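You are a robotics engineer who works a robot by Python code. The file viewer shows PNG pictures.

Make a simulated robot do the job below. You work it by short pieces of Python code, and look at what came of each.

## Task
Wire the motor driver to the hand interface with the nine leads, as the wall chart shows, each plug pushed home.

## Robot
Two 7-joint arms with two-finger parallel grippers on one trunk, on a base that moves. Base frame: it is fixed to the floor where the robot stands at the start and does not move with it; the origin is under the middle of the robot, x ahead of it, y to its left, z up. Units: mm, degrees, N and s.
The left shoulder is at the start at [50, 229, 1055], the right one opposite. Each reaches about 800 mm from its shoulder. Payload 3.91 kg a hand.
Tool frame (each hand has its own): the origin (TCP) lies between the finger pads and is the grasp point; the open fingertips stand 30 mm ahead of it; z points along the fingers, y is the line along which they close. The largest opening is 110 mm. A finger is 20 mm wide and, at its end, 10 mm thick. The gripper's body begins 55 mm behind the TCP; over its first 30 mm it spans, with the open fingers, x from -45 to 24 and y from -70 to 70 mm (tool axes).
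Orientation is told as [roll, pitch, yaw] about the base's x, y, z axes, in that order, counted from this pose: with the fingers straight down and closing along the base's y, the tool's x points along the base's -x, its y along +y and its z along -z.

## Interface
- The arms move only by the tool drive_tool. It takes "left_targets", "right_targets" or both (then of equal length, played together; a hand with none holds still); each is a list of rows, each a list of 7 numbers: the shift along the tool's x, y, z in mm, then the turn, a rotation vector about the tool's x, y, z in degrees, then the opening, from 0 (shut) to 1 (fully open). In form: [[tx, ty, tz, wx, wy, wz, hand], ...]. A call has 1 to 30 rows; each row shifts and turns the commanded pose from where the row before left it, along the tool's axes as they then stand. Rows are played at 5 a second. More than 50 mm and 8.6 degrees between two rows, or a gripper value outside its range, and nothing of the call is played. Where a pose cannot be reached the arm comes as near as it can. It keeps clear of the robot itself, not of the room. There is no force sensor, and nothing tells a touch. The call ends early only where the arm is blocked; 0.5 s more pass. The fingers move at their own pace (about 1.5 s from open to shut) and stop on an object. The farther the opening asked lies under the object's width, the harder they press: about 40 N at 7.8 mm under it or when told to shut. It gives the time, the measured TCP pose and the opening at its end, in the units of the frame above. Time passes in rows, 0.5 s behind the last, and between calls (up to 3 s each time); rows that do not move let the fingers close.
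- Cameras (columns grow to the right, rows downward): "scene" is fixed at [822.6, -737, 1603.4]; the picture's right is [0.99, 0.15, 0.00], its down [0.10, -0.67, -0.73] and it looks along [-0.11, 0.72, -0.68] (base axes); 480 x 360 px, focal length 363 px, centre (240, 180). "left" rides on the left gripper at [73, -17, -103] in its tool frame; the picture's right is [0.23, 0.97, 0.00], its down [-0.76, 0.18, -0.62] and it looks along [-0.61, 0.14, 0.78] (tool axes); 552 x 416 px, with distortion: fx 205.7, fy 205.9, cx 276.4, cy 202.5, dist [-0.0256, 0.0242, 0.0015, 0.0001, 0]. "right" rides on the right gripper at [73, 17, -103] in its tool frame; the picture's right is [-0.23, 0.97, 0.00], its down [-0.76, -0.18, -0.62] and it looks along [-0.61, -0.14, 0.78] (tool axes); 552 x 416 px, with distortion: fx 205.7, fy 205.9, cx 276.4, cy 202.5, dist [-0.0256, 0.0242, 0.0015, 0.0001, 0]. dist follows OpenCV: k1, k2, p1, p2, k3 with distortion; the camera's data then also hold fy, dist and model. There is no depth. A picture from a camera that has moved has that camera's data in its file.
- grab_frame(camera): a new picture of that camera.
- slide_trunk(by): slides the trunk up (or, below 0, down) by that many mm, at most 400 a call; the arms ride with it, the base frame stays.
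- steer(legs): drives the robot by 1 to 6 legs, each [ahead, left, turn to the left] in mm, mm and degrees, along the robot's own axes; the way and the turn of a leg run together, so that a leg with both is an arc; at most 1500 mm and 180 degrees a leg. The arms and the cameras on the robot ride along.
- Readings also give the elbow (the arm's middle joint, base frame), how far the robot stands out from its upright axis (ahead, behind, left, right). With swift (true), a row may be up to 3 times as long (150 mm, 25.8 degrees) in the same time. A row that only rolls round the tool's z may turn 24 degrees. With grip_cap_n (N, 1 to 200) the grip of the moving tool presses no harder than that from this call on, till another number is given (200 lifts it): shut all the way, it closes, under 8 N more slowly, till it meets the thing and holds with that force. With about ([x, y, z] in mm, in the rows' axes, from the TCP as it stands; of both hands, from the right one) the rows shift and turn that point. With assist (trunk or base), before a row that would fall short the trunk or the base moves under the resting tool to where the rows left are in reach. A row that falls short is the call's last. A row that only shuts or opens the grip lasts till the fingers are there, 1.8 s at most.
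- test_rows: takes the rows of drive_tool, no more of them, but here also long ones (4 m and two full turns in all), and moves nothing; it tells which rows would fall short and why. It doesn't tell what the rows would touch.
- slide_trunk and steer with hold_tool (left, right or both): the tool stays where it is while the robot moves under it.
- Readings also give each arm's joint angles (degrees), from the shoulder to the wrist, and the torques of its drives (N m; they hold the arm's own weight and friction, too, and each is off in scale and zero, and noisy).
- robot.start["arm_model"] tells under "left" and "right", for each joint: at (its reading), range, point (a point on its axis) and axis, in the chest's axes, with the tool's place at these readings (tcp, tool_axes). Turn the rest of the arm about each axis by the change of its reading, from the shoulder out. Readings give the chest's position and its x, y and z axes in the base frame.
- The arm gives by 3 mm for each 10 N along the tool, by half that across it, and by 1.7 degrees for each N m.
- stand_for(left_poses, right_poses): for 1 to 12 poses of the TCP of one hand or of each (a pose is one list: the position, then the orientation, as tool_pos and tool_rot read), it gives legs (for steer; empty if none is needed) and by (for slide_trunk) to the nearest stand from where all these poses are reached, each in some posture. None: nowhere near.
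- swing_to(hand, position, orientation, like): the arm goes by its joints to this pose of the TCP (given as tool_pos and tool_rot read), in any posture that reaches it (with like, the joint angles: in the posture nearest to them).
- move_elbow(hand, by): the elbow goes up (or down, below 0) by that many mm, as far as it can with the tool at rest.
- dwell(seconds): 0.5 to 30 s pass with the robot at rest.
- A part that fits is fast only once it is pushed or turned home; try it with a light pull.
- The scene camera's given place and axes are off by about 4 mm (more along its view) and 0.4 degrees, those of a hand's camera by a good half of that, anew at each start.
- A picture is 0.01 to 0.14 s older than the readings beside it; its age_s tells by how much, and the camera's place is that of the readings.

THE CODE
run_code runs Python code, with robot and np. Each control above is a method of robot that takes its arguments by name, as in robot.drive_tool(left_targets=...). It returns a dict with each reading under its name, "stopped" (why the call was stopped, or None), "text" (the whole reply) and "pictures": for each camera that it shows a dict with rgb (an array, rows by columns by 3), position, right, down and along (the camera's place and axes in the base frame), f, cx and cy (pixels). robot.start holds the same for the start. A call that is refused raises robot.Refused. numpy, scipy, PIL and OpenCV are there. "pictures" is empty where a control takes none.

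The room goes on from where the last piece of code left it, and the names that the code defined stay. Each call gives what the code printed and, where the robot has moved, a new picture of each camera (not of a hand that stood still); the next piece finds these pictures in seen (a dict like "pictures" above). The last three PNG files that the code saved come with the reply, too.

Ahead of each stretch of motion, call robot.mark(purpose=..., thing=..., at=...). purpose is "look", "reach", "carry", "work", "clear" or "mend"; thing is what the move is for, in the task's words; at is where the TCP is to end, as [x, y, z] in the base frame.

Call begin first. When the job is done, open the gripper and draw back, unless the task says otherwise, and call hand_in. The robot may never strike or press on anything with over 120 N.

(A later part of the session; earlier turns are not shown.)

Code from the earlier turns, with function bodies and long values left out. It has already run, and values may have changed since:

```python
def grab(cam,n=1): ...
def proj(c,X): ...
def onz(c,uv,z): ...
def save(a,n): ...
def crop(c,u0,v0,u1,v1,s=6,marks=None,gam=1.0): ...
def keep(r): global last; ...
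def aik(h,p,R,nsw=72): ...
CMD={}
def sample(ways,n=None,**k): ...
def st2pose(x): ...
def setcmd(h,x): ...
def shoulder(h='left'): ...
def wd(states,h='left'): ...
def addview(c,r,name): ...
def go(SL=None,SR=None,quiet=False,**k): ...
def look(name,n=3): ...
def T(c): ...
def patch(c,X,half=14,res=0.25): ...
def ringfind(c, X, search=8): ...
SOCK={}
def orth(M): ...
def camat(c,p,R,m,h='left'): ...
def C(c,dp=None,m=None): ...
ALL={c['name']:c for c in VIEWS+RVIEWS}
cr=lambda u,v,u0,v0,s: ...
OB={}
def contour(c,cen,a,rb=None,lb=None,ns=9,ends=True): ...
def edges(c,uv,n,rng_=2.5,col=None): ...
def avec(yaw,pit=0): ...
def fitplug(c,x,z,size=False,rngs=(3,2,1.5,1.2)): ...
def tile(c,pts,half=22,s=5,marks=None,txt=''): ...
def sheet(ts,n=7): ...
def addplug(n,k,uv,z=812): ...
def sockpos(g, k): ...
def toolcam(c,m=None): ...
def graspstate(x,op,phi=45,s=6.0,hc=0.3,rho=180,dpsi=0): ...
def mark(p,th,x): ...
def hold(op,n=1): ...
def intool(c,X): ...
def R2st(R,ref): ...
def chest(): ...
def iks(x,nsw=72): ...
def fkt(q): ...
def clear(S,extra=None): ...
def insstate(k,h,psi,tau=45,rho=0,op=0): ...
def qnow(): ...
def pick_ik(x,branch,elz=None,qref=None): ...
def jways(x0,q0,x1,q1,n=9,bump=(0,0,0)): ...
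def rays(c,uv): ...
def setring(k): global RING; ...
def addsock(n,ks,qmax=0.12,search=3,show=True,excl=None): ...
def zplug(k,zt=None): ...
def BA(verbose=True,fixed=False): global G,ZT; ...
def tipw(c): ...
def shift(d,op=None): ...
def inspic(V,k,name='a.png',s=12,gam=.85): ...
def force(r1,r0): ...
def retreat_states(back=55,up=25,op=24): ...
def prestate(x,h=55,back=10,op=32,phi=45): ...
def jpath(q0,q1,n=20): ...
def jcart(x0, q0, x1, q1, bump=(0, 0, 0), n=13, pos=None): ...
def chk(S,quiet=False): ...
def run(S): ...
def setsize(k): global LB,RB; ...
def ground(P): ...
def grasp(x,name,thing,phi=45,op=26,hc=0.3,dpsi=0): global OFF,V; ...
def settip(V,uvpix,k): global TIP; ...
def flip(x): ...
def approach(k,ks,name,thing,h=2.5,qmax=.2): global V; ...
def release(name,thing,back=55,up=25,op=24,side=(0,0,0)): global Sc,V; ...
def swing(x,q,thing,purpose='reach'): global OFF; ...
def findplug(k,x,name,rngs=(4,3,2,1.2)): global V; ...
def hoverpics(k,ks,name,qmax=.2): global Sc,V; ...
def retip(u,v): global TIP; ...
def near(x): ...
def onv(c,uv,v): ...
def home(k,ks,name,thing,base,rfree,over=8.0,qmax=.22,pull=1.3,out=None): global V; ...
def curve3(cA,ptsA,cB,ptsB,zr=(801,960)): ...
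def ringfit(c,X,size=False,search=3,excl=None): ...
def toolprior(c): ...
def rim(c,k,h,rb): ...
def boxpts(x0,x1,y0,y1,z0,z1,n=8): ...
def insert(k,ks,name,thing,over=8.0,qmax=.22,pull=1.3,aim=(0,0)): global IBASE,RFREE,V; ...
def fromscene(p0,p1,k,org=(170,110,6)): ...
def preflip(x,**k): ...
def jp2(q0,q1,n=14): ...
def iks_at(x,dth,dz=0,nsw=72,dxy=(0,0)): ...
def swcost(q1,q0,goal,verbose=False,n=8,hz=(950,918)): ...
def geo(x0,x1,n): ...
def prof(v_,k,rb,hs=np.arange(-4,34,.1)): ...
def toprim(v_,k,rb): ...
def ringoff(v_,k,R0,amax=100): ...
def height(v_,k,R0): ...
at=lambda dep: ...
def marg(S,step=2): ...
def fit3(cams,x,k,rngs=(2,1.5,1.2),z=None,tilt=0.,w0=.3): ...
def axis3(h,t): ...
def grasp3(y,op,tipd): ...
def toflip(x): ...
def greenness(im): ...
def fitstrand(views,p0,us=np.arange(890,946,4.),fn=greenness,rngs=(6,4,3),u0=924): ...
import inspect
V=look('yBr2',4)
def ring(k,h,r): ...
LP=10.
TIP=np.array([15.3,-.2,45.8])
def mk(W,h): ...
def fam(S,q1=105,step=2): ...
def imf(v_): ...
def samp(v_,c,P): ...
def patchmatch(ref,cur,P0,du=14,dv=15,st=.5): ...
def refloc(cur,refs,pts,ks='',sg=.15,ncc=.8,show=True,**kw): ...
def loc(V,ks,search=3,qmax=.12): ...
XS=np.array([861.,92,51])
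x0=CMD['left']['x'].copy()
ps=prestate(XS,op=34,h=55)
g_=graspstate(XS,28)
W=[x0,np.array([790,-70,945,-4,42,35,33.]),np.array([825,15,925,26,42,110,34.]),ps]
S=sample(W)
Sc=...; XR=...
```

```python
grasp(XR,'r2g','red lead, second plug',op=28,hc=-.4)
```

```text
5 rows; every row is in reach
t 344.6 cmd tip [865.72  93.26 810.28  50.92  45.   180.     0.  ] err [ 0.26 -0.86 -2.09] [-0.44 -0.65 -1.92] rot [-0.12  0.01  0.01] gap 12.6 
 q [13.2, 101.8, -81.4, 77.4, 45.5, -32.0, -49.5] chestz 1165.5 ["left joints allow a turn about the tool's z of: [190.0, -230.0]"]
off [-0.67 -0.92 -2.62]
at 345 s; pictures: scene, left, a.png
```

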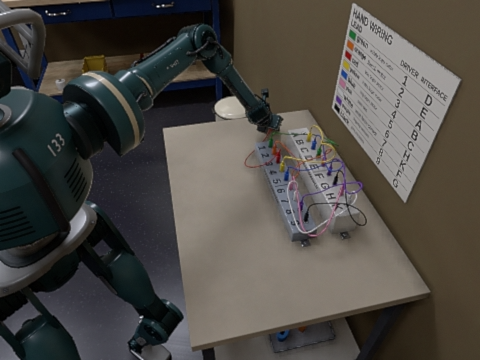

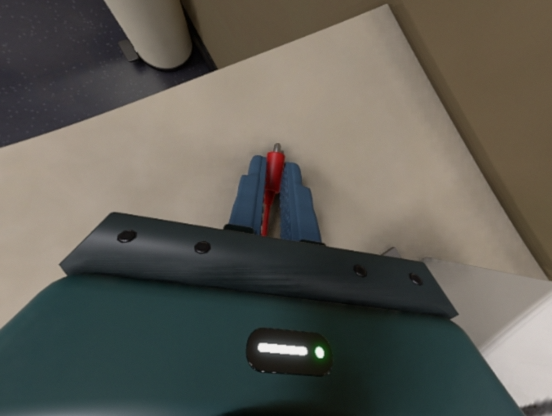

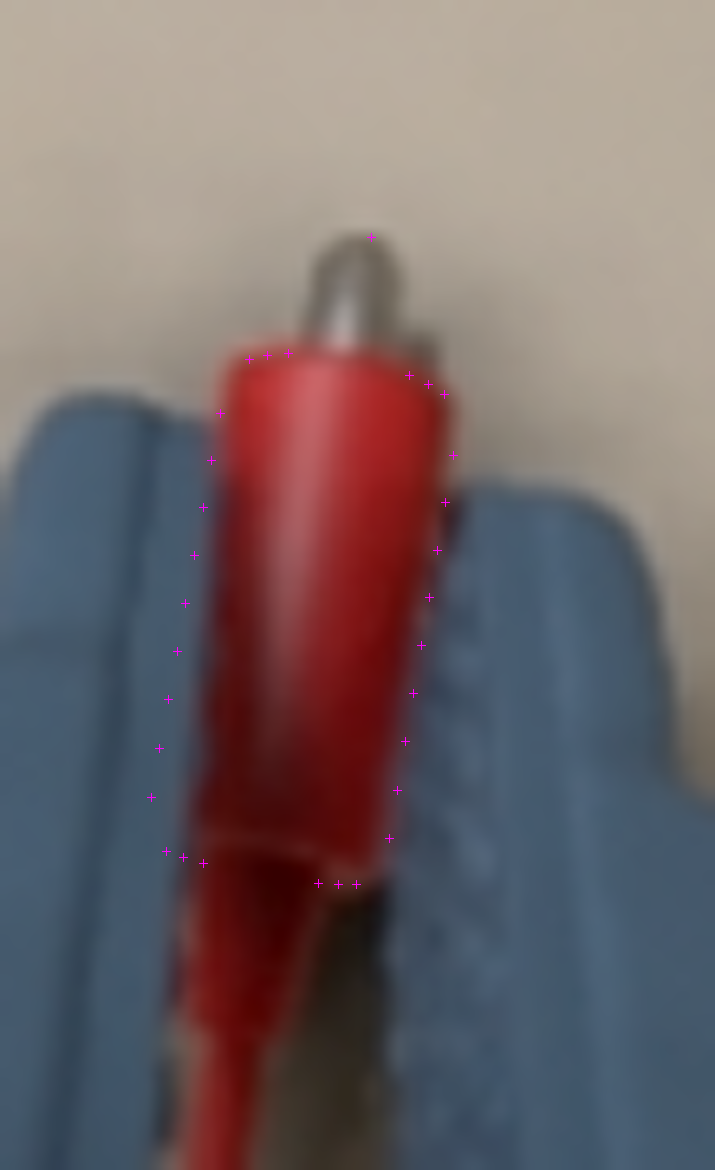

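```python
settip(V,cr(362,234,250,125,13),'r')
cp,cR=chest();OFF=np.array([-1,-.5,-.8]);x0=CMD['left']['x'].copy()
for psi in (-35,-45,-55):
    hA=insstate('A',6,psi)
    W=[x0+[0,0,8,0,0,0,0],x0+[0,-3,32,-2,0,-4,0],[872,68,895,30,45,140,0],[890,15,945,(30+psi)/2,45,68,0],[912,-42,945,psi+3,45,6,0],hA+[-2,3,24,0,0,0,0]]
    S=np.vstack([x0+[0,0,8,0,0,0,0],sample([np.array(w,float) for w in W]),hA+[0,1,10,0,0,0,0],hA+[0,0,2,0,0,0,0],hA])
    print(psi,end=' ');chk(S);print(clear(S,TIP));print(marg(S,3));print(fam(S,30,3),fam(S,70,3))
```

```text
TIP [15.55 -0.41 45.52]
-35 21 rows; every row is in reach
[10, 44, 60, 71, 80, 90, 100, 110, 119, 125, 127, 127, 126, 124, 68, 58, 47, 31, 17, 9, 7]
[43, 30, 25, 22, 22, 25, 31]
[(31, 103, -35, -56), (32, 116, -26, -33), (30, 122, -12, -1), (30, 125, -1, 116), (28, 123, -14, -148), (31, 120, -28, -113), (28, 111, -34, -96)] [(68, 106, -42, -67), (68, 119, -37, -58), (69, 124, -28, -50), (70, 127, -23, -53), (71, 125, -22, -65), (68, 121, -29, -72), (70, 112, -34, -69)]
-45 21 rows; every row is in reach
[10, 43, 60, 70, 80, 89, 100, 109, 118, 125, 127, 128, 126, 124, 68, 58, 47, 31, 17, 9, 7]
[43, 31, 25, 22, 22, 26, 31]
[(31, 103, -35, -56), (32, 116, -26, -34), (30, 122, -11, 0), (30, 124, -5, 169), (30, 122, -21, -147), (32, 117, -39, -117), (26, 107, -47, -100)] [(68, 106, -42, -67), (68, 118, -38, -58), (69, 124, -27, -52), (69, 127, -20, -65), (69, 124, -24, -89), (69, 118, -39, -89), (71, 108, -47, -82)]
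-55 20 rows; every row is in reach
[10, 44, 61, 72, 82, 92, 103, 113, 122, 126, 128, 126, 125, 67, 71, 47, 31, 17, 9, 7]
[43, 30, 24, 21, 24, 32, 24]
[(31, 103, -35, -56), (32, 116, -26, -33), (30, 122, -8, 9), (32, 124, -12, -171), (31, 119, -35, -142), (30, 109, -57, -111), (26, 100, -61, -104)] [(68, 106, -42, -67), (68, 119, -37, -58), (68, 125, -24, -54), (71, 127, -21, -86), (69, 121, -34, -107), (71, 110, -57, -95), (86, 102, -61, -90)]
at 345 s; pictures: scene
```

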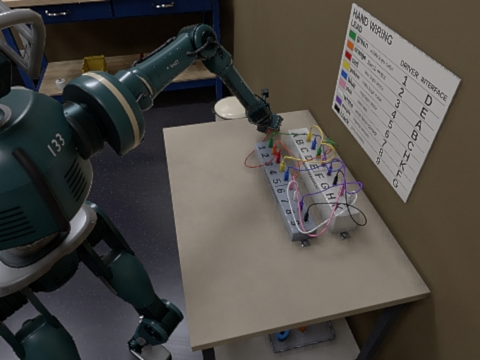

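```python
def famw(S,q1,step=2):
    out=[]
    for x in S[::step]:
        p,R=st2pose(x);o=aik('left',cR.T@(p-cp),cR.T@R,240);o=o[(o[:,5]<0)&(o[:,2]<10)&(o[:,1]>90)]
        j=np.argmin(abs(o[:,0]-q1));out.append(tuple(np.round(o[j,[4,5,6]]).astype(int).tolist()))
    return out
for psi,t1 in ((-45,45),(-45,34),(-45,54)):
    hA=insstate('A',6,psi)
    W=[x0+[0,0,8,0,0,0,0],x0+[0,-3,32,-2,0,-4,0],[872,68,895,30,(45+t1)/2,140,0],[890,15,942,(30+psi)/2,t1,68,0],[912,-42,942,psi+3,(45+t1)/2,6,0],hA+[-2,3,24,0,0,0,0]]
    S=np.vstack([x0+[0,0,8,0,0,0,0],sample([np.array(w,float) for w in W]),hA+[0,1,10,0,0,0,0],hA+[0,0,2,0,0,0,0],hA])
    print(psi,t1,end=' ');chk(S);print(clear(S,TIP))
    for q1 in (13,40):print(q1,famw(S,q1))
print(robot.start['arm_model']['left']['range'])
```

```text
-45 45 21 rows; every row is in reach
[10, 43, 60, 71, 80, 89, 98, 108, 116, 122, 124, 125, 123, 121, 65, 55, 44, 31, 17, 9, 7]
13 [(47, -32, -51), (39, -25, -31), (21, -17, 0), (-13, -11, 47), (-73, -11, 121), (-105, -19, 167), (-122, -28, -164), (-133, -38, -140), (-142, -48, -117), (-151, -49, -105), (-150, -48, -106)]
40 [(45, -37, -58), (43, -33, -48), (39, -24, -32), (40, -14, -20), (59, -5, -26), (-159, -8, -152), (-160, -19, -138), (-162, -32, -122), (-162, -44, -107), (-162, -47, -99), (-163, -46, -99)]
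-45 34 20 rows; every row is in reach
[10, 43, 60, 71, 81, 92, 102, 112, 121, 124, 124, 123, 121, 65, 57, 44, 31, 17, 9, 7]
13 [(47, -32, -51), (45, -23, -36), (54, -12, -33), (127, -4, -92), (-163, -13, -145), (-162, -22, -133), (-158, -32, -123), (-157, -42, -110), (-150, -50, -104), (-150, -48, -106)]
40 [(45, -37, -58), (49, -32, -53), (63, -23, -55), (89, -18, -68), (121, -20, -86), (144, -25, -94), (162, -31, -96), (163, -41, -87), (-164, -47, -98), (-163, -46, -99)]
-45 54 22 rows; every row is in reach
[10, 44, 60, 70, 78, 87, 96, 104, 112, 119, 122, 123, 123, 123, 62, 66, 54, 44, 31, 17, 9, 7]
13 [(47, -32, -51), (35, -27, -26), (10, -23, 11), (-20, -22, 54), (-49, -22, 95), (-74, -27, 133), (-94, -33, 166), (-110, -41, -165), (-125, -48, -137), (-150, -50, -104), (-150, -48, -106)]
40 [(45, -37, -58), (39, -34, -44), (24, -27, -18), (6, -20, 13), (-25, -13, 57), (-78, -12, 122), (-110, -22, 171), (-136, -30, -152), (-150, -41, -125), (-164, -47, -98), (-163, -46, -99)]
[[-66.0, 170.0], [-23.0, 147.0], [-147.0, 147.0], [2.0, 144.0], [-164.0, 164.0], [-115.0, 115.0], [-172.0, 172.0]]
at 345 s; pictures: scene
```

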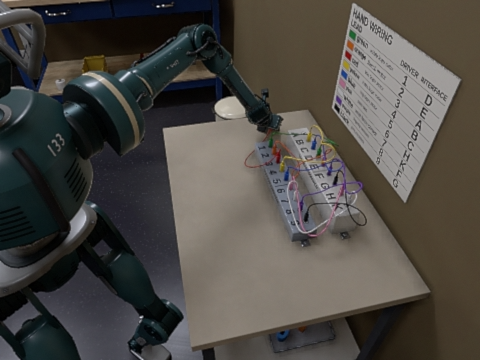

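```python
psi,t1=-45,41
hA=insstate('A',7,psi)
W=[x0+[0,0,8,0,0,0,0],x0+[0,-3,32,-2,0,-4,0],[872,68,895,30,(45+t1)/2,140,0],[890,15,942,(30+psi)/2,t1,68,0],[912,-42,942,psi+3,(45+t1)/2,6,0],hA+[-2,3,24,0,0,0,0]]
S=np.vstack([x0+[0,0,8,0,0,0,0],sample([np.array(w,float) for w in W]),hA+[0,1,10,0,0,0,0],hA+[0,0,2,0,0,0,0],hA])
if chk(S):
    mark('carry','red lead, second plug to socket A',hA);run(S)
    hoverpics('A','A','rAh')
```

```text
20 rows; every row is in reach
t 348.9 cmd tip [925.93 -60.52 905.51 -45.    45.     0.     0.  ] err [-1.46 -0.41 -0.72] [-1.32 -0.07 -1.25] rot [ 0.1  -0.1   0.14] gap 12.6 
 q [-12.5, 108.3, -70.2, 59.3, 50.4, 53.2, 65.3] chestz 1165.5 ["left joints allow a turn about the tool's z of: [250.0, -110.0]"]
rAh A(-0.0,1.2 q0.09)
  dp [-0.43 -0.83  0.28 -0.01  0.   -0.  ] res px 0.03
tip-socket [-0.25 -0.89  6.98] off [-1.4  -1.5  -0.83]
at 349 s; pictures: scene, left, a.png, b.png
```

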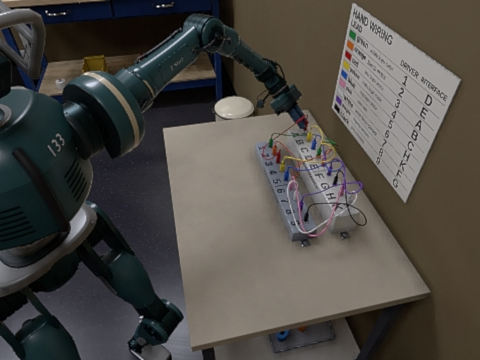

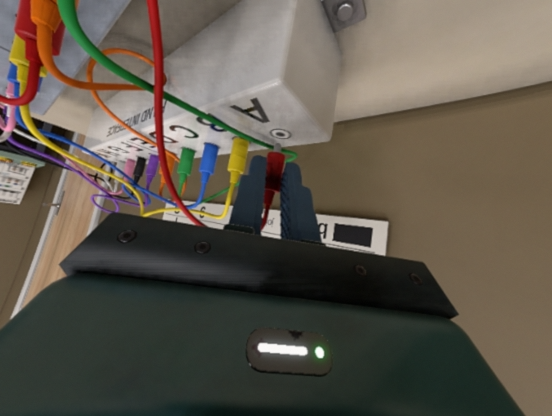

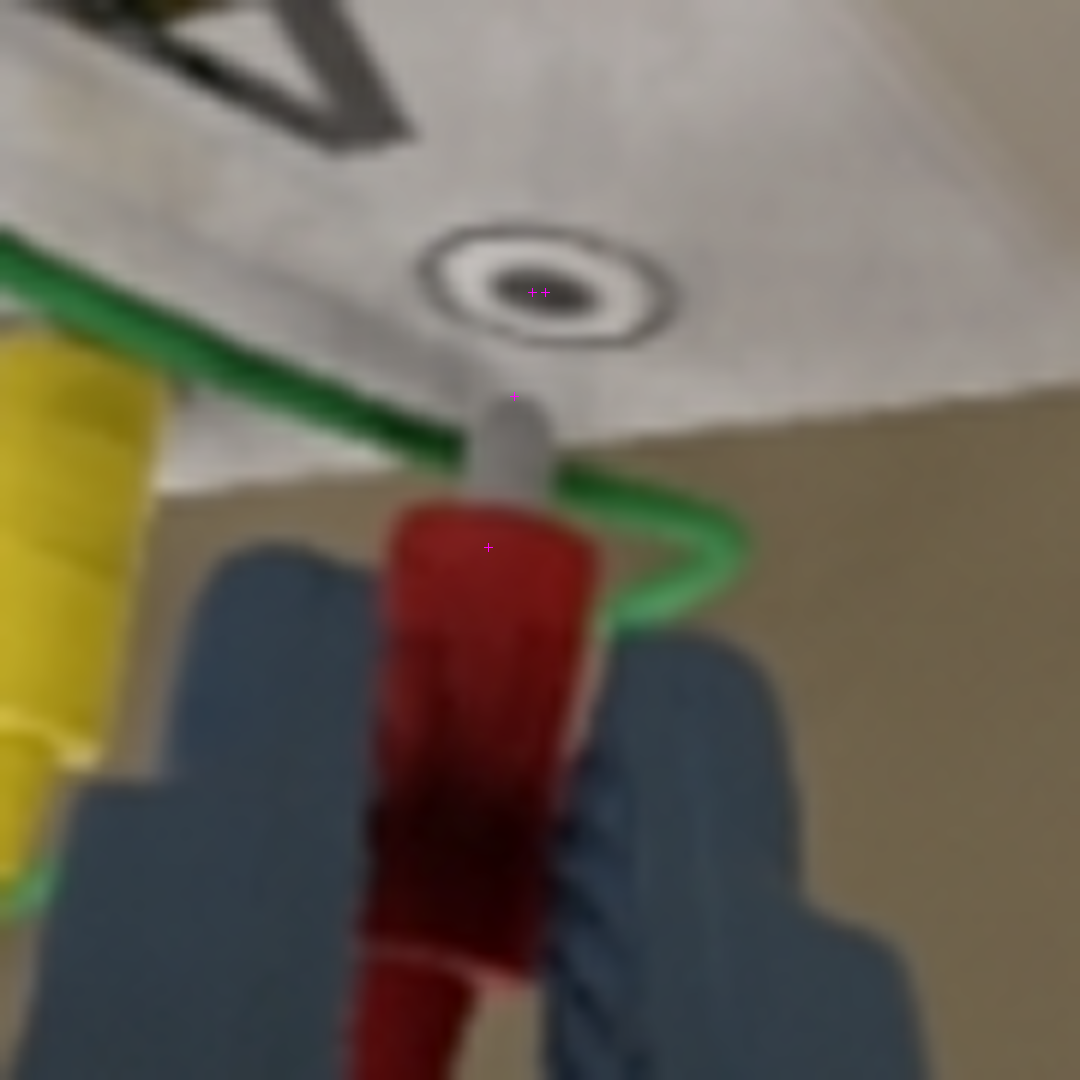

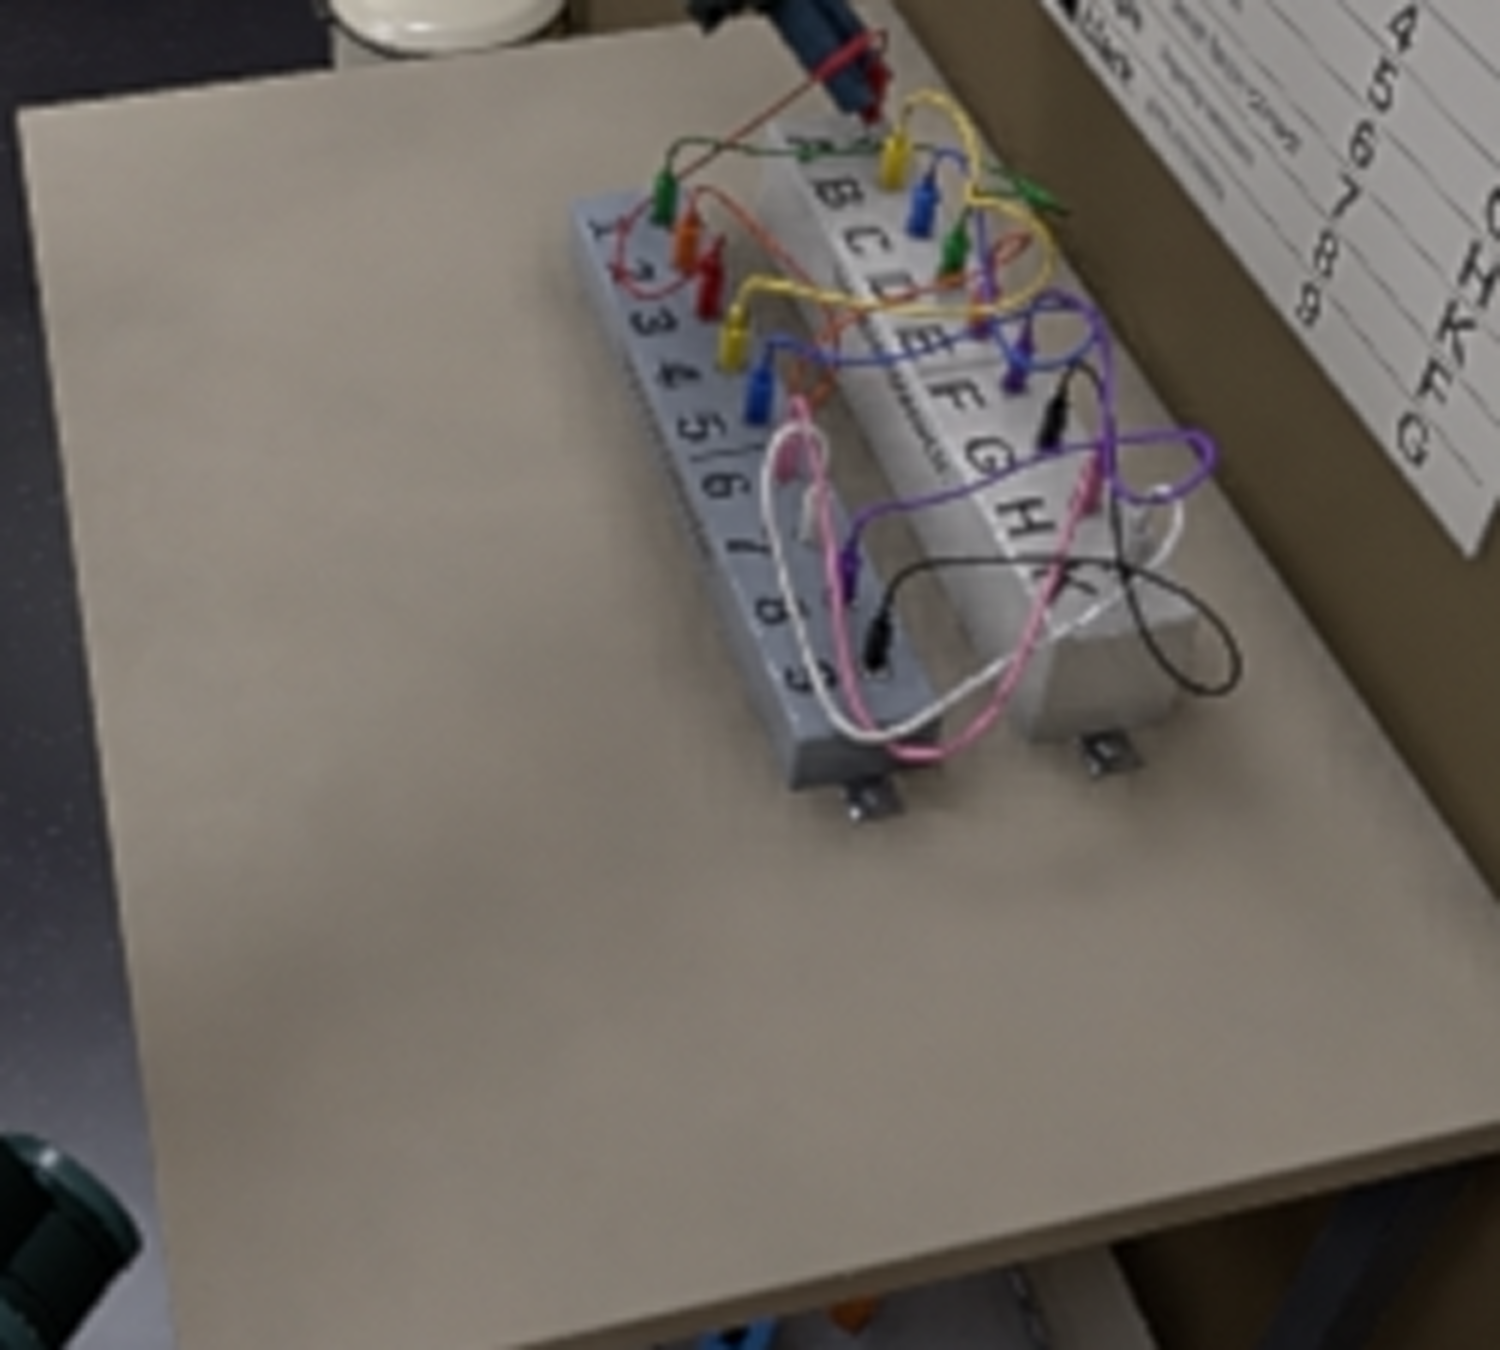

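```python
c=C(V);print(onz(c,(253,110),875.7),onz(c,(345,11),805))
LET={k:SOCK[k]*[0,1,1]+[898,0,0] for k in 'ABCDE'}
dp0=V['dp'].copy()
for refs in (['yBh'],['bCh'],['bCr'],['yBr2'],['yBh','bCh','bCr','yBr2']):
    print(refs,[[k for (m,k) in OB if m==n] for n in refs]);d=refloc(V,refs,LET,'A',show=len(refs)==1);print('   tip-socket',tipw(C(V,d))-SOCK['A'])
# ring size as a depth check
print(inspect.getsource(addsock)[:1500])
```

```text
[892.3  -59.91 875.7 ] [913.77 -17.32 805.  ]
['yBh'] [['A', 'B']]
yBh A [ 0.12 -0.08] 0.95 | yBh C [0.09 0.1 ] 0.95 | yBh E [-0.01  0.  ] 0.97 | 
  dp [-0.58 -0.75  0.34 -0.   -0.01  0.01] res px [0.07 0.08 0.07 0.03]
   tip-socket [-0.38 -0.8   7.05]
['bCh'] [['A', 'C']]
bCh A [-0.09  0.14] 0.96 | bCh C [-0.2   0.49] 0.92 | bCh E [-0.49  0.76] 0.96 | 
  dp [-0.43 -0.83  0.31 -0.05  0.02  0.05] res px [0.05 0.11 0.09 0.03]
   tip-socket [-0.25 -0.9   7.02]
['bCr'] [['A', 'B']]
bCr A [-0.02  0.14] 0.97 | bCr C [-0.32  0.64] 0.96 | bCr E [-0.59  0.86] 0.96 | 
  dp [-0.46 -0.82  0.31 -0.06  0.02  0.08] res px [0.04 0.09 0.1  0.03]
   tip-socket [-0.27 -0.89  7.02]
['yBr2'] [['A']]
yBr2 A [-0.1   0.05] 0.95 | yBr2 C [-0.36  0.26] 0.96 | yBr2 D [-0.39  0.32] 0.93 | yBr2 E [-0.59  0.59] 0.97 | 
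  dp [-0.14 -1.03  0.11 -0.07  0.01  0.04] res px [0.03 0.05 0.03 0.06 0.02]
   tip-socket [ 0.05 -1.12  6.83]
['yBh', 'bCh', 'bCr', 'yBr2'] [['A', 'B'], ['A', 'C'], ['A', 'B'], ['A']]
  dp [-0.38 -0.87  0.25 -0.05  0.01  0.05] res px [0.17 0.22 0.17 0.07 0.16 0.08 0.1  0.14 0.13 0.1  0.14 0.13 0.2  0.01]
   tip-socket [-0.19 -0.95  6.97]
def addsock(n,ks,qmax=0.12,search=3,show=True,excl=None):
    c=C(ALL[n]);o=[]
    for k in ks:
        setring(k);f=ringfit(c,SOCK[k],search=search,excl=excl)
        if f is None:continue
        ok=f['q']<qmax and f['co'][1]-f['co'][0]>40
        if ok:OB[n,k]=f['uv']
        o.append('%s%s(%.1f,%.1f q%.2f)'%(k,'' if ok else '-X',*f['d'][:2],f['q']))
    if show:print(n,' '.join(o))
at 349 s; pictures: none, as the robot has not moved
```

```python
V['dp']=refloc(V,['yBh','bCh','bCr'],LET,'A',show=False)
retip(516,397);print(tipw(C(V))-SOCK['A'])
insert('A',(['rAh'],LET),'rA','red plug into socket A',over=9.5,pull=1.6)
```

```text
dp [-0.49 -0.8   0.32 -0.04  0.01  0.05] res px [0.15 0.14 0.15 0.09 0.08 0.12 0.07 0.16 0.18 0.01]
TIP [15.52 -0.29 45.5 ] perp -21.193965902821642 along 43.14787799016709
[-0.21 -0.77  7.07]
t 349.9 cmd tip [926.14 -59.75 891.44 -45.    45.     0.     0.  ] err [-0.5   0.4   3.24] [-2.53 -0.59  2.26] rot [-0.04 -0.24  0.04] gap 12.6 
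 q [-12.8, 106.3, -69.3, 57.6, 49.5, 53.2, 65.3] chestz 1165.0 ["left joints allow a turn about the tool's z of: [250.0, -110.0]"]
  dp [-1.43 -0.88  0.72  0.    0.01 -0.02] res px [0.02 0.04]
IN [-0.61  0.3  -2.58] [ 4.55 -1.57 -8.04]
at 350 s; pictures: scene, left, a.png
```

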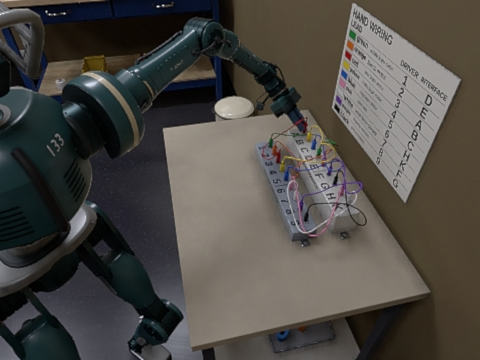

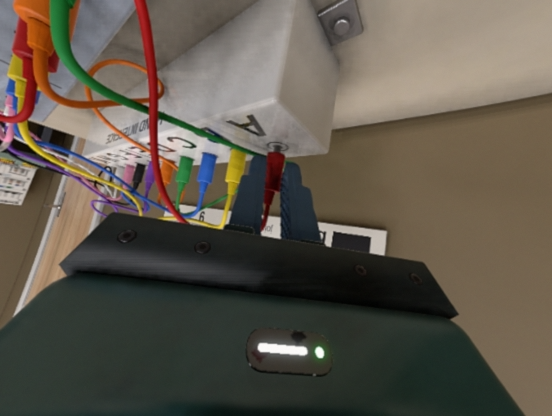

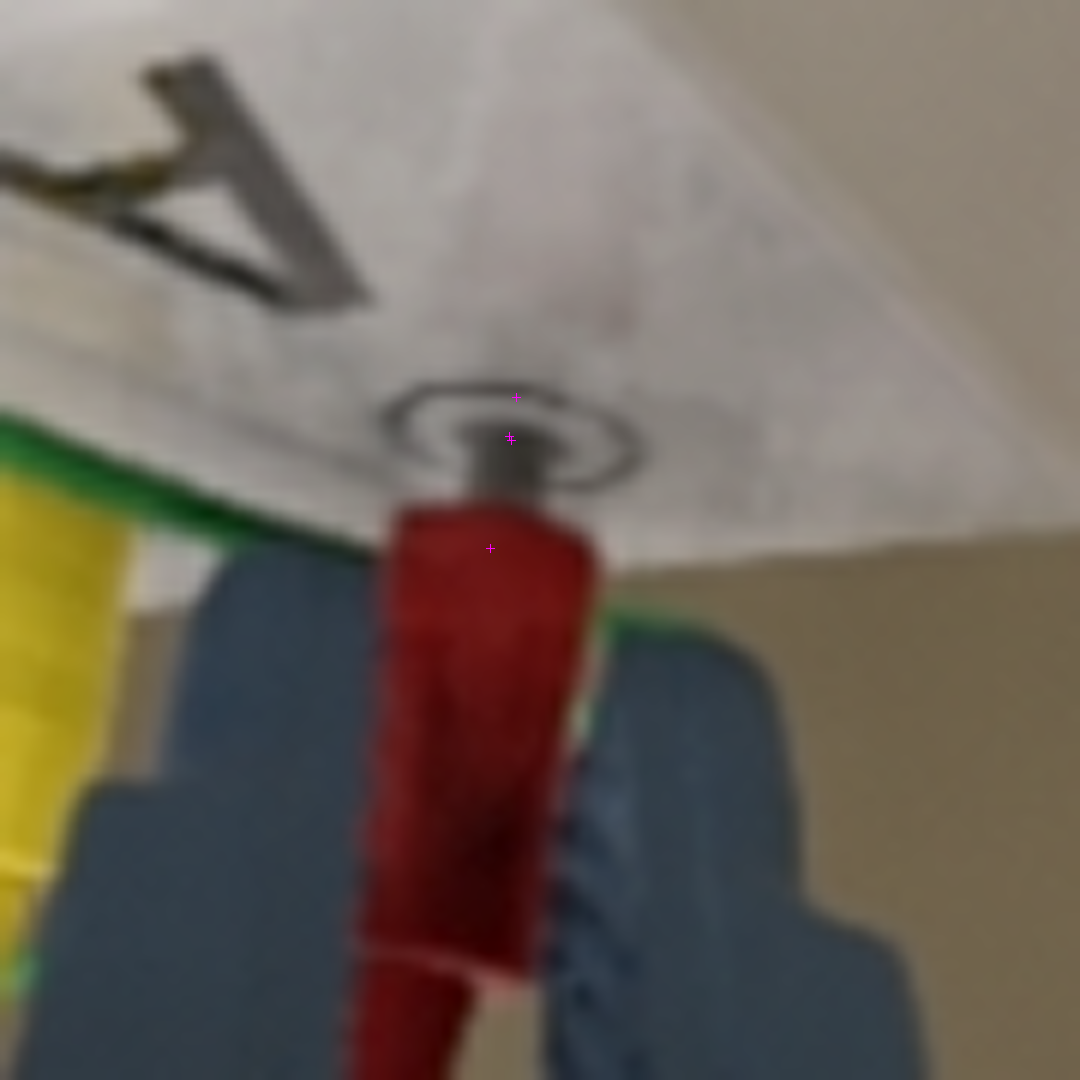

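```python
IBASE=IBASE+np.array([.35,-.25,0,0,0,0,0])
home('A',(['rAh'],LET),'rA','red plug into socket A',IBASE,RFREE,over=10.5,pull=1.6)
```

```text
t 351.0 cmd tip [926.49 -60.   877.94 -45.    45.     0.     0.  ] err [-2.45 -0.12  8.84] [-2.51  0.46  8.97] rot [-0.44 -0.83 -0.21] gap 12.6 
 q [-12.7, 104.6, -68.7, 56.3, 49.3, 53.2, 64.6] chestz 1165.1 ["left joints allow a turn about the tool's z of: [250.0, -110.0]"]
  dp [-0.08 -0.39  1.01  0.06  0.   -0.04] res px [0.12 0.15]
PRESS [-0.56  0.47 -9.06] [  8.78  -2.56 -19.27]
at 351 s; pictures: scene, left, a.png
```

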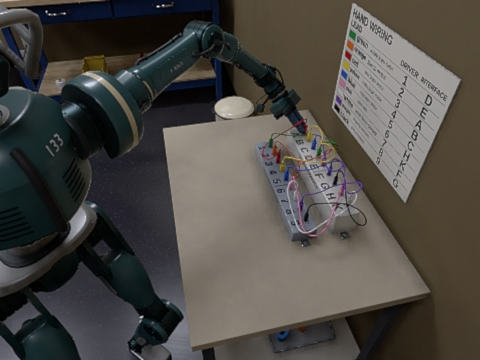

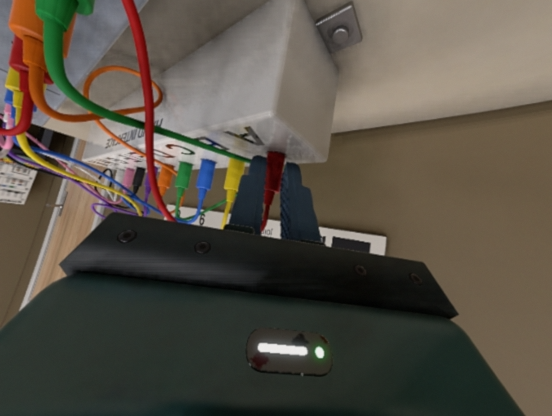

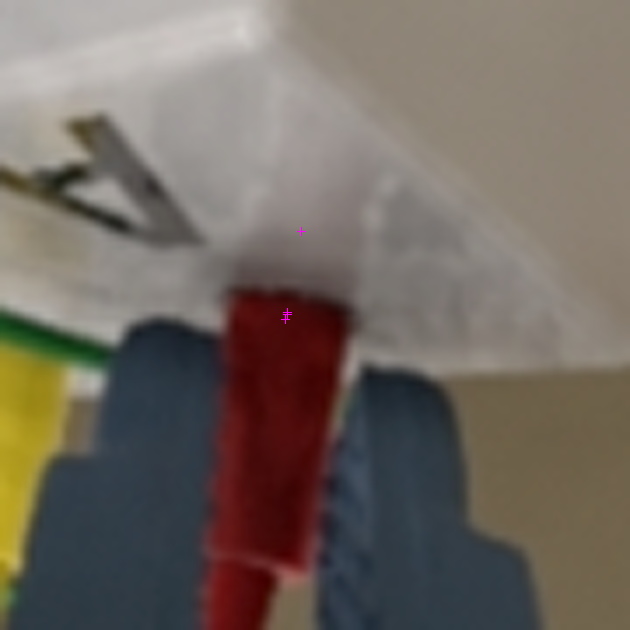

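```python
Vs=look('rAs2',5);ALL['rAs2']=Vs;Vs['dp']=np.zeros(6);Vs['sg']=.12
from scipy.ndimage import map_coordinates
def edgeoff(v_,c,P0,P1,n=25,rg=2.5):
    t=np.linspace(0,1,n)[:,None];P=P0+(P1-P0)*t;uv=proj(c,P);d=np.gradient(uv,axis=0);d/=np.linalg.norm(d,axis=1)[:,None];nn=np.c_[-d[:,1],d[:,0]]
    s=np.arange(-rg,rg+.01,.1);im=imf(v_).mean(2);pr=np.array([map_coordinates(im,[(uv+si*nn)[:,1],(uv+si*nn)[:,0]],order=3).mean() for si in s]);g=np.abs(np.gradient(pr))
    i=g.argmax();return round(s[i],2),round(g[i]*10,1)
H=ALL['rAh'];cH=C(H)
# box corner points from the hover picture
cb=onz(cH,(332,141),875.7);print('back-left corner',cb)
out=[]
for v_ in (H,ALL['rAi'],Vs):
    c=C(v_) if v_ is not Vs else C(Vs,ALL['rAs']['dp'])
    print(v_['name'],'back edge',edgeoff(v_,c,cb+[0,-3,0],cb+[0,-16,0]),'left edge',edgeoff(v_,c,cb+[-8,0,0],cb+[-55,0,0]))
a=crop(Vs,255,135,300,175,20);b=crop(ALL['r3s'],255,135,300,175,20)
save(np.hstack([a,b]),'a.png')
```

```text
back-left corner [946.11 -28.43 875.7 ]
rAh back edge (np.float64(0.4), np.float64(40.3)) left edge (np.float64(-1.0), np.float64(6.2))
rAi back edge (np.float64(0.4), np.float64(26.6)) left edge (np.float64(-0.6), np.float64(5.7))
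rAs2 back edge (np.float64(0.1), np.float64(22.2)) left edge (np.float64(-0.4), np.float64(4.1))
at 351 s; pictures: a.png
```

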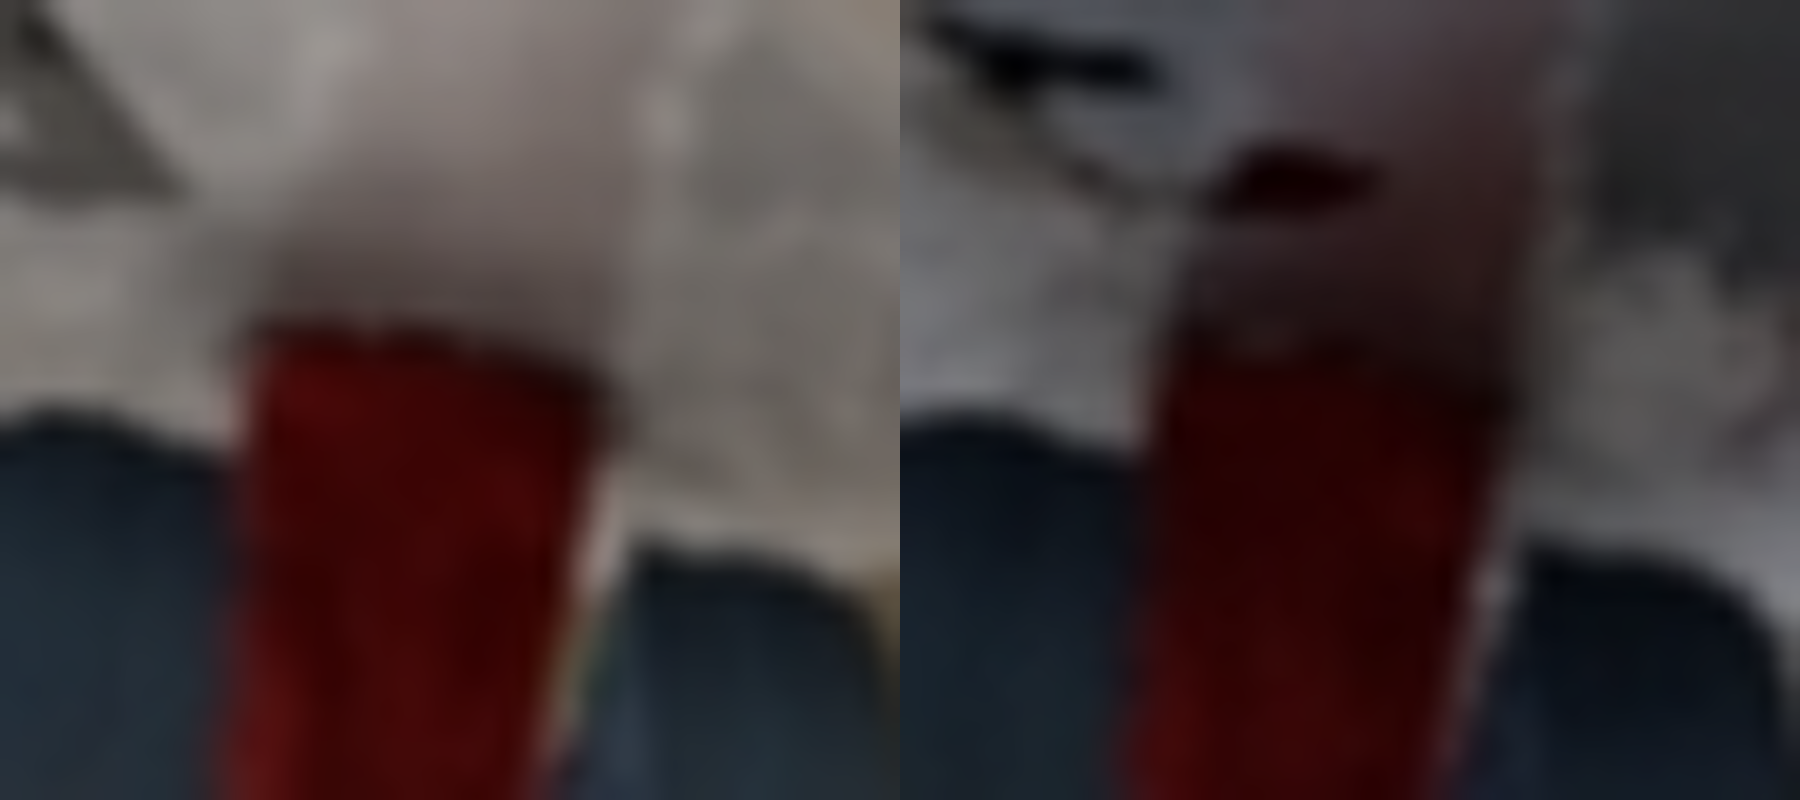

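```python
at=lambda dep:IBASE-np.array([0,0,dep,0,0,0,0])
mark('work','red plug into socket A',at(LP))
go(np.array([at(LP+12),at(LP+13.5)]));V=look('rAs3',4);ALL['rAs3']=V
Vs['dp']=ALL['rAs']['dp'].copy()
V['dp']=refloc(V,['rAs2'],LET,show=True);print('PRESS',tipw(C(V))-SOCK['A'],force(last,RFREE))
print('back edge',edgeoff(V,C(V),cb+[0,-3,0],cb+[0,-16,0]))
save(np.hstack([crop(Vs,245,130,305,180,15),crop(V,245,130,305,180,15)]),'a.png')
```

```text
t 351.6 cmd tip [926.49 -60.   874.94 -45.    45.     0.     0.  ] err [-2.32 -0.06 11.64] [-1.91  0.48 10.75] rot [-0.61 -1.09 -0.34] gap 12.6 
 q [-12.6, 104.2, -68.7, 55.9, 49.5, 53.4, 64.4] chestz 1164.2 ["left joints allow a turn about the tool's z of: [240.0, -110.0]"]
rAs2 A [-2.55  2.79] 0.99 | rAs2 C [-2.45  5.12] 0.99 | rAs2 D [-2.28  6.38] 0.98 | 
  dp [-0.1   0.05  1.51  0.01  0.   -0.04] res px [0.04 0.08 0.11]
PRESS [-0.06  0.1  -9.32] [ 10.25  -3.28 -23.8 ]
back edge (np.float64(0.2), np.float64(20.6))
at 352 s; pictures: scene, a.png
```

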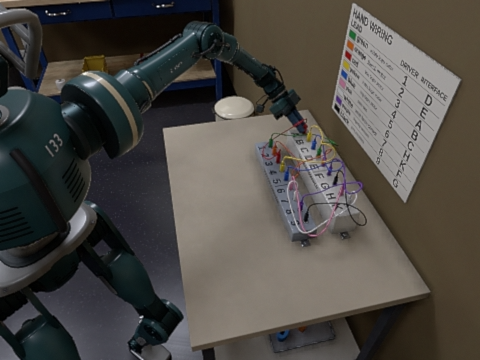

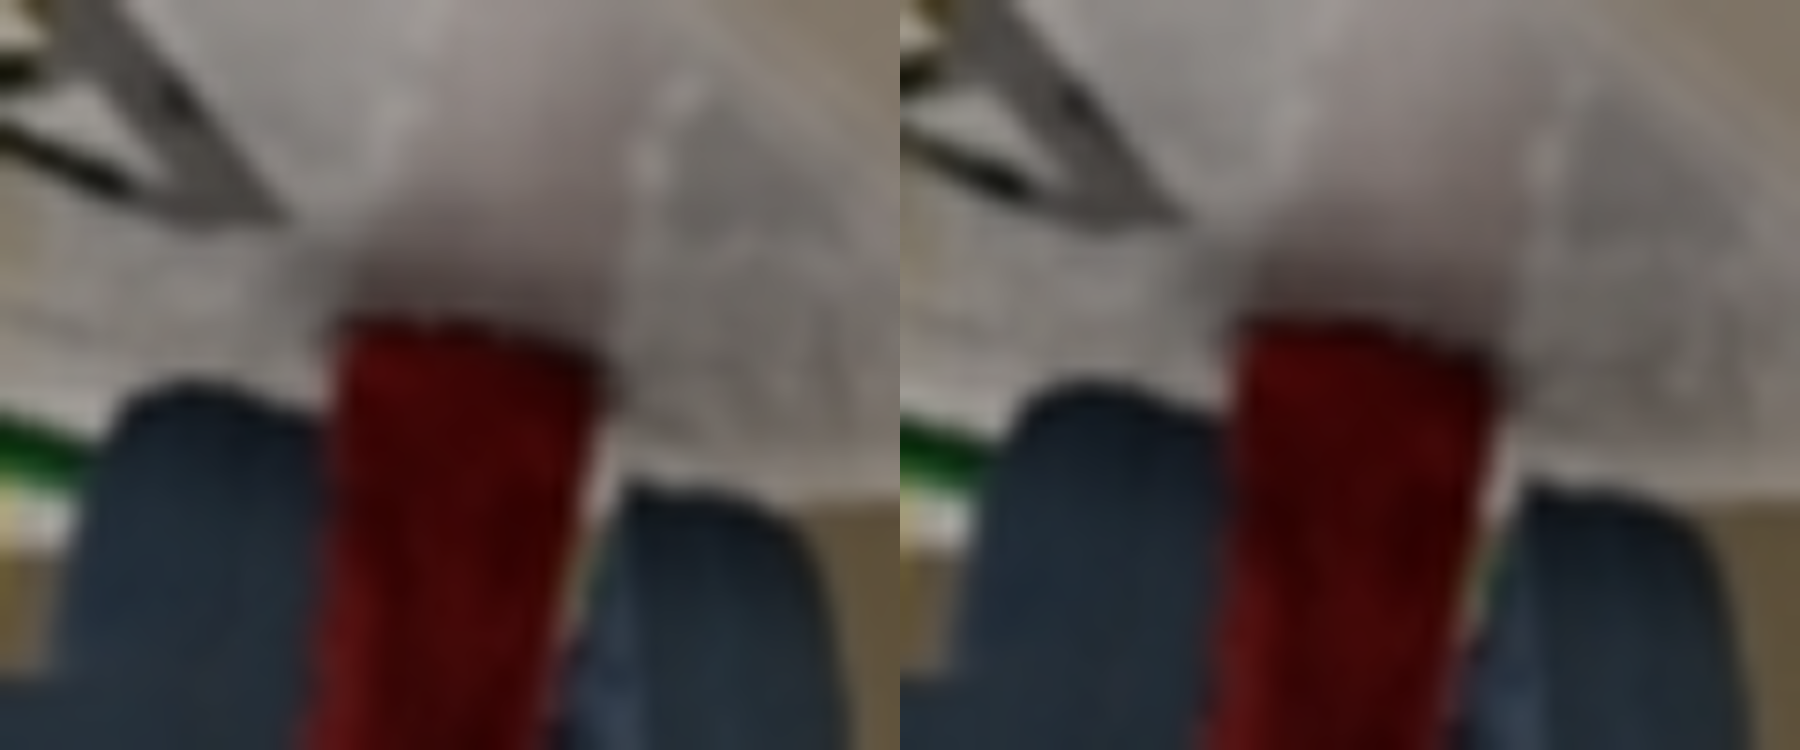

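```python
go(np.array([at(LP+7),at(LP+2),at(LP-1.8)]));V=look('rAp',4);ALL['rAp']=V
V['dp']=refloc(V,['rAs2'],LET,show=True);print('PULL',tipw(C(V))-SOCK['A'],force(last,RFREE))
save(np.hstack([crop(Vs,245,130,305,180,15),crop(V,245,130,305,180,15)]),'a.png')
A_,B_=retreat_states(55,35,22);chk(np.vstack([A_,B_]))
```

```text
t 352.5 cmd tip [926.49 -60.   890.24 -45.    45.     0.     0.  ] err [-1.8  -0.38 -3.36] [-2.5  -0.4  -3.71] rot [-0.12 -0.02 -0.07] gap 12.6 
 q [-12.7, 105.6, -69.0, 57.4, 49.0, 52.7, 65.3] chestz 1164.7 ["left joints allow a turn about the tool's z of: [250.0, -110.0]"]
rAs2 A [-1.96  2.29] 0.98 | rAs2 C [-1.85  3.98] 0.99 | rAs2 D [-2.01  4.79] 0.95 | 
  dp [ 0.16 -0.37  1.09  0.    0.    0.01] res px [0.03 0.1  0.08]
PULL [ 0.11 -0.25 -9.33] [ 2.17 -0.16 -0.36]
5 rows; every row is in reach
at 352 s; pictures: scene, a.png
```

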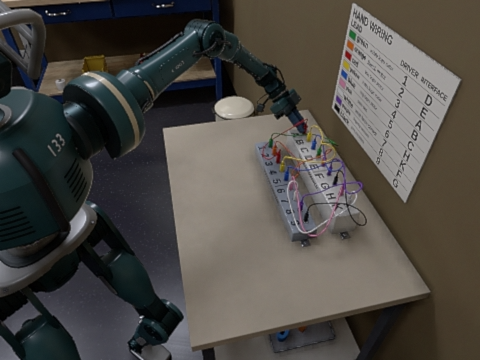

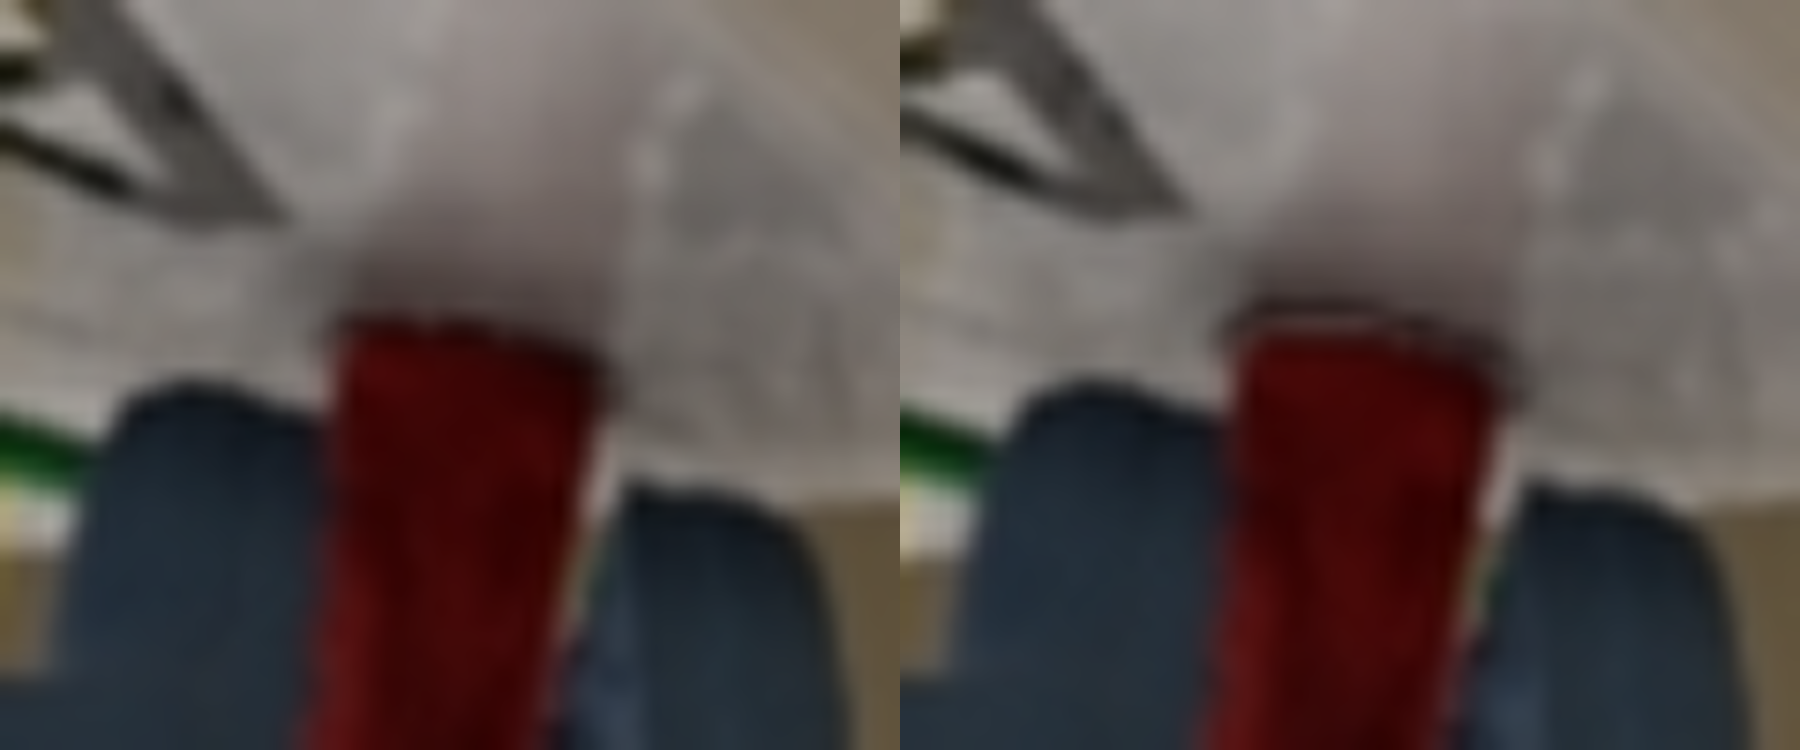

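```python
release('rAr','red plug in socket A',back=55,up=35,op=22)
V=look('rAr2',4);ALL['rAr2']=V
V['dp']=refloc(V,['yBr2','bCr'],LET,show=True)
for k in 'ABCDE':print(k,toprim(V,k,6.8))
```

```text
t 354.2 cmd tip [898.99 -32.5  964.13 -45.    45.     0.    32.  ] err [-1.4  -0.51 -1.45] [-0.81  0.8  -2.31] rot [-0.34  0.06  0.12] gap 32.3 
 q [-10.0, 116.5, -82.3, 64.1, 57.1, 62.1, 63.4] chestz 1167.6 ["left joints allow a turn about the tool's z of: [280.0, -110.0]"]
yBr2 A [-0.4   0.28] 0.96 | yBr2 B [-0.44  0.37] 0.99 | yBr2 C [-0.51  0.49] 0.99 | yBr2 D [-0.59  0.72] 0.98 | yBr2 E [-0.68  1.05] 0.99 | 
bCr A [-0.28  0.34] 0.97 | bCr B [-0.37  0.67] 0.98 | bCr C [-0.5   0.88] 0.98 | bCr D [-0.52  1.04] 0.98 | bCr E [-0.66  1.32] 0.98 | 
  dp [ 0.04  0.04  0.32 -0.04 -0.    0.03] res px [0.08 0.09 0.12 0.1  0.07 0.08 0.16 0.1  0.09 0.07]
A (np.float64(27.5), np.float64(28.2), np.float64(11.0))
B (np.float64(27.6), np.float64(28.4), np.float64(19.0))
C (np.float64(27.1), np.float64(27.9), np.float64(15.0))
D (np.float64(26.7), np.float64(27.6), np.float64(10.0))
E (np.float64(26.1), np.float64(27.0), np.float64(15.0))
at 354 s; pictures: scene, left, b.png, a.png
```

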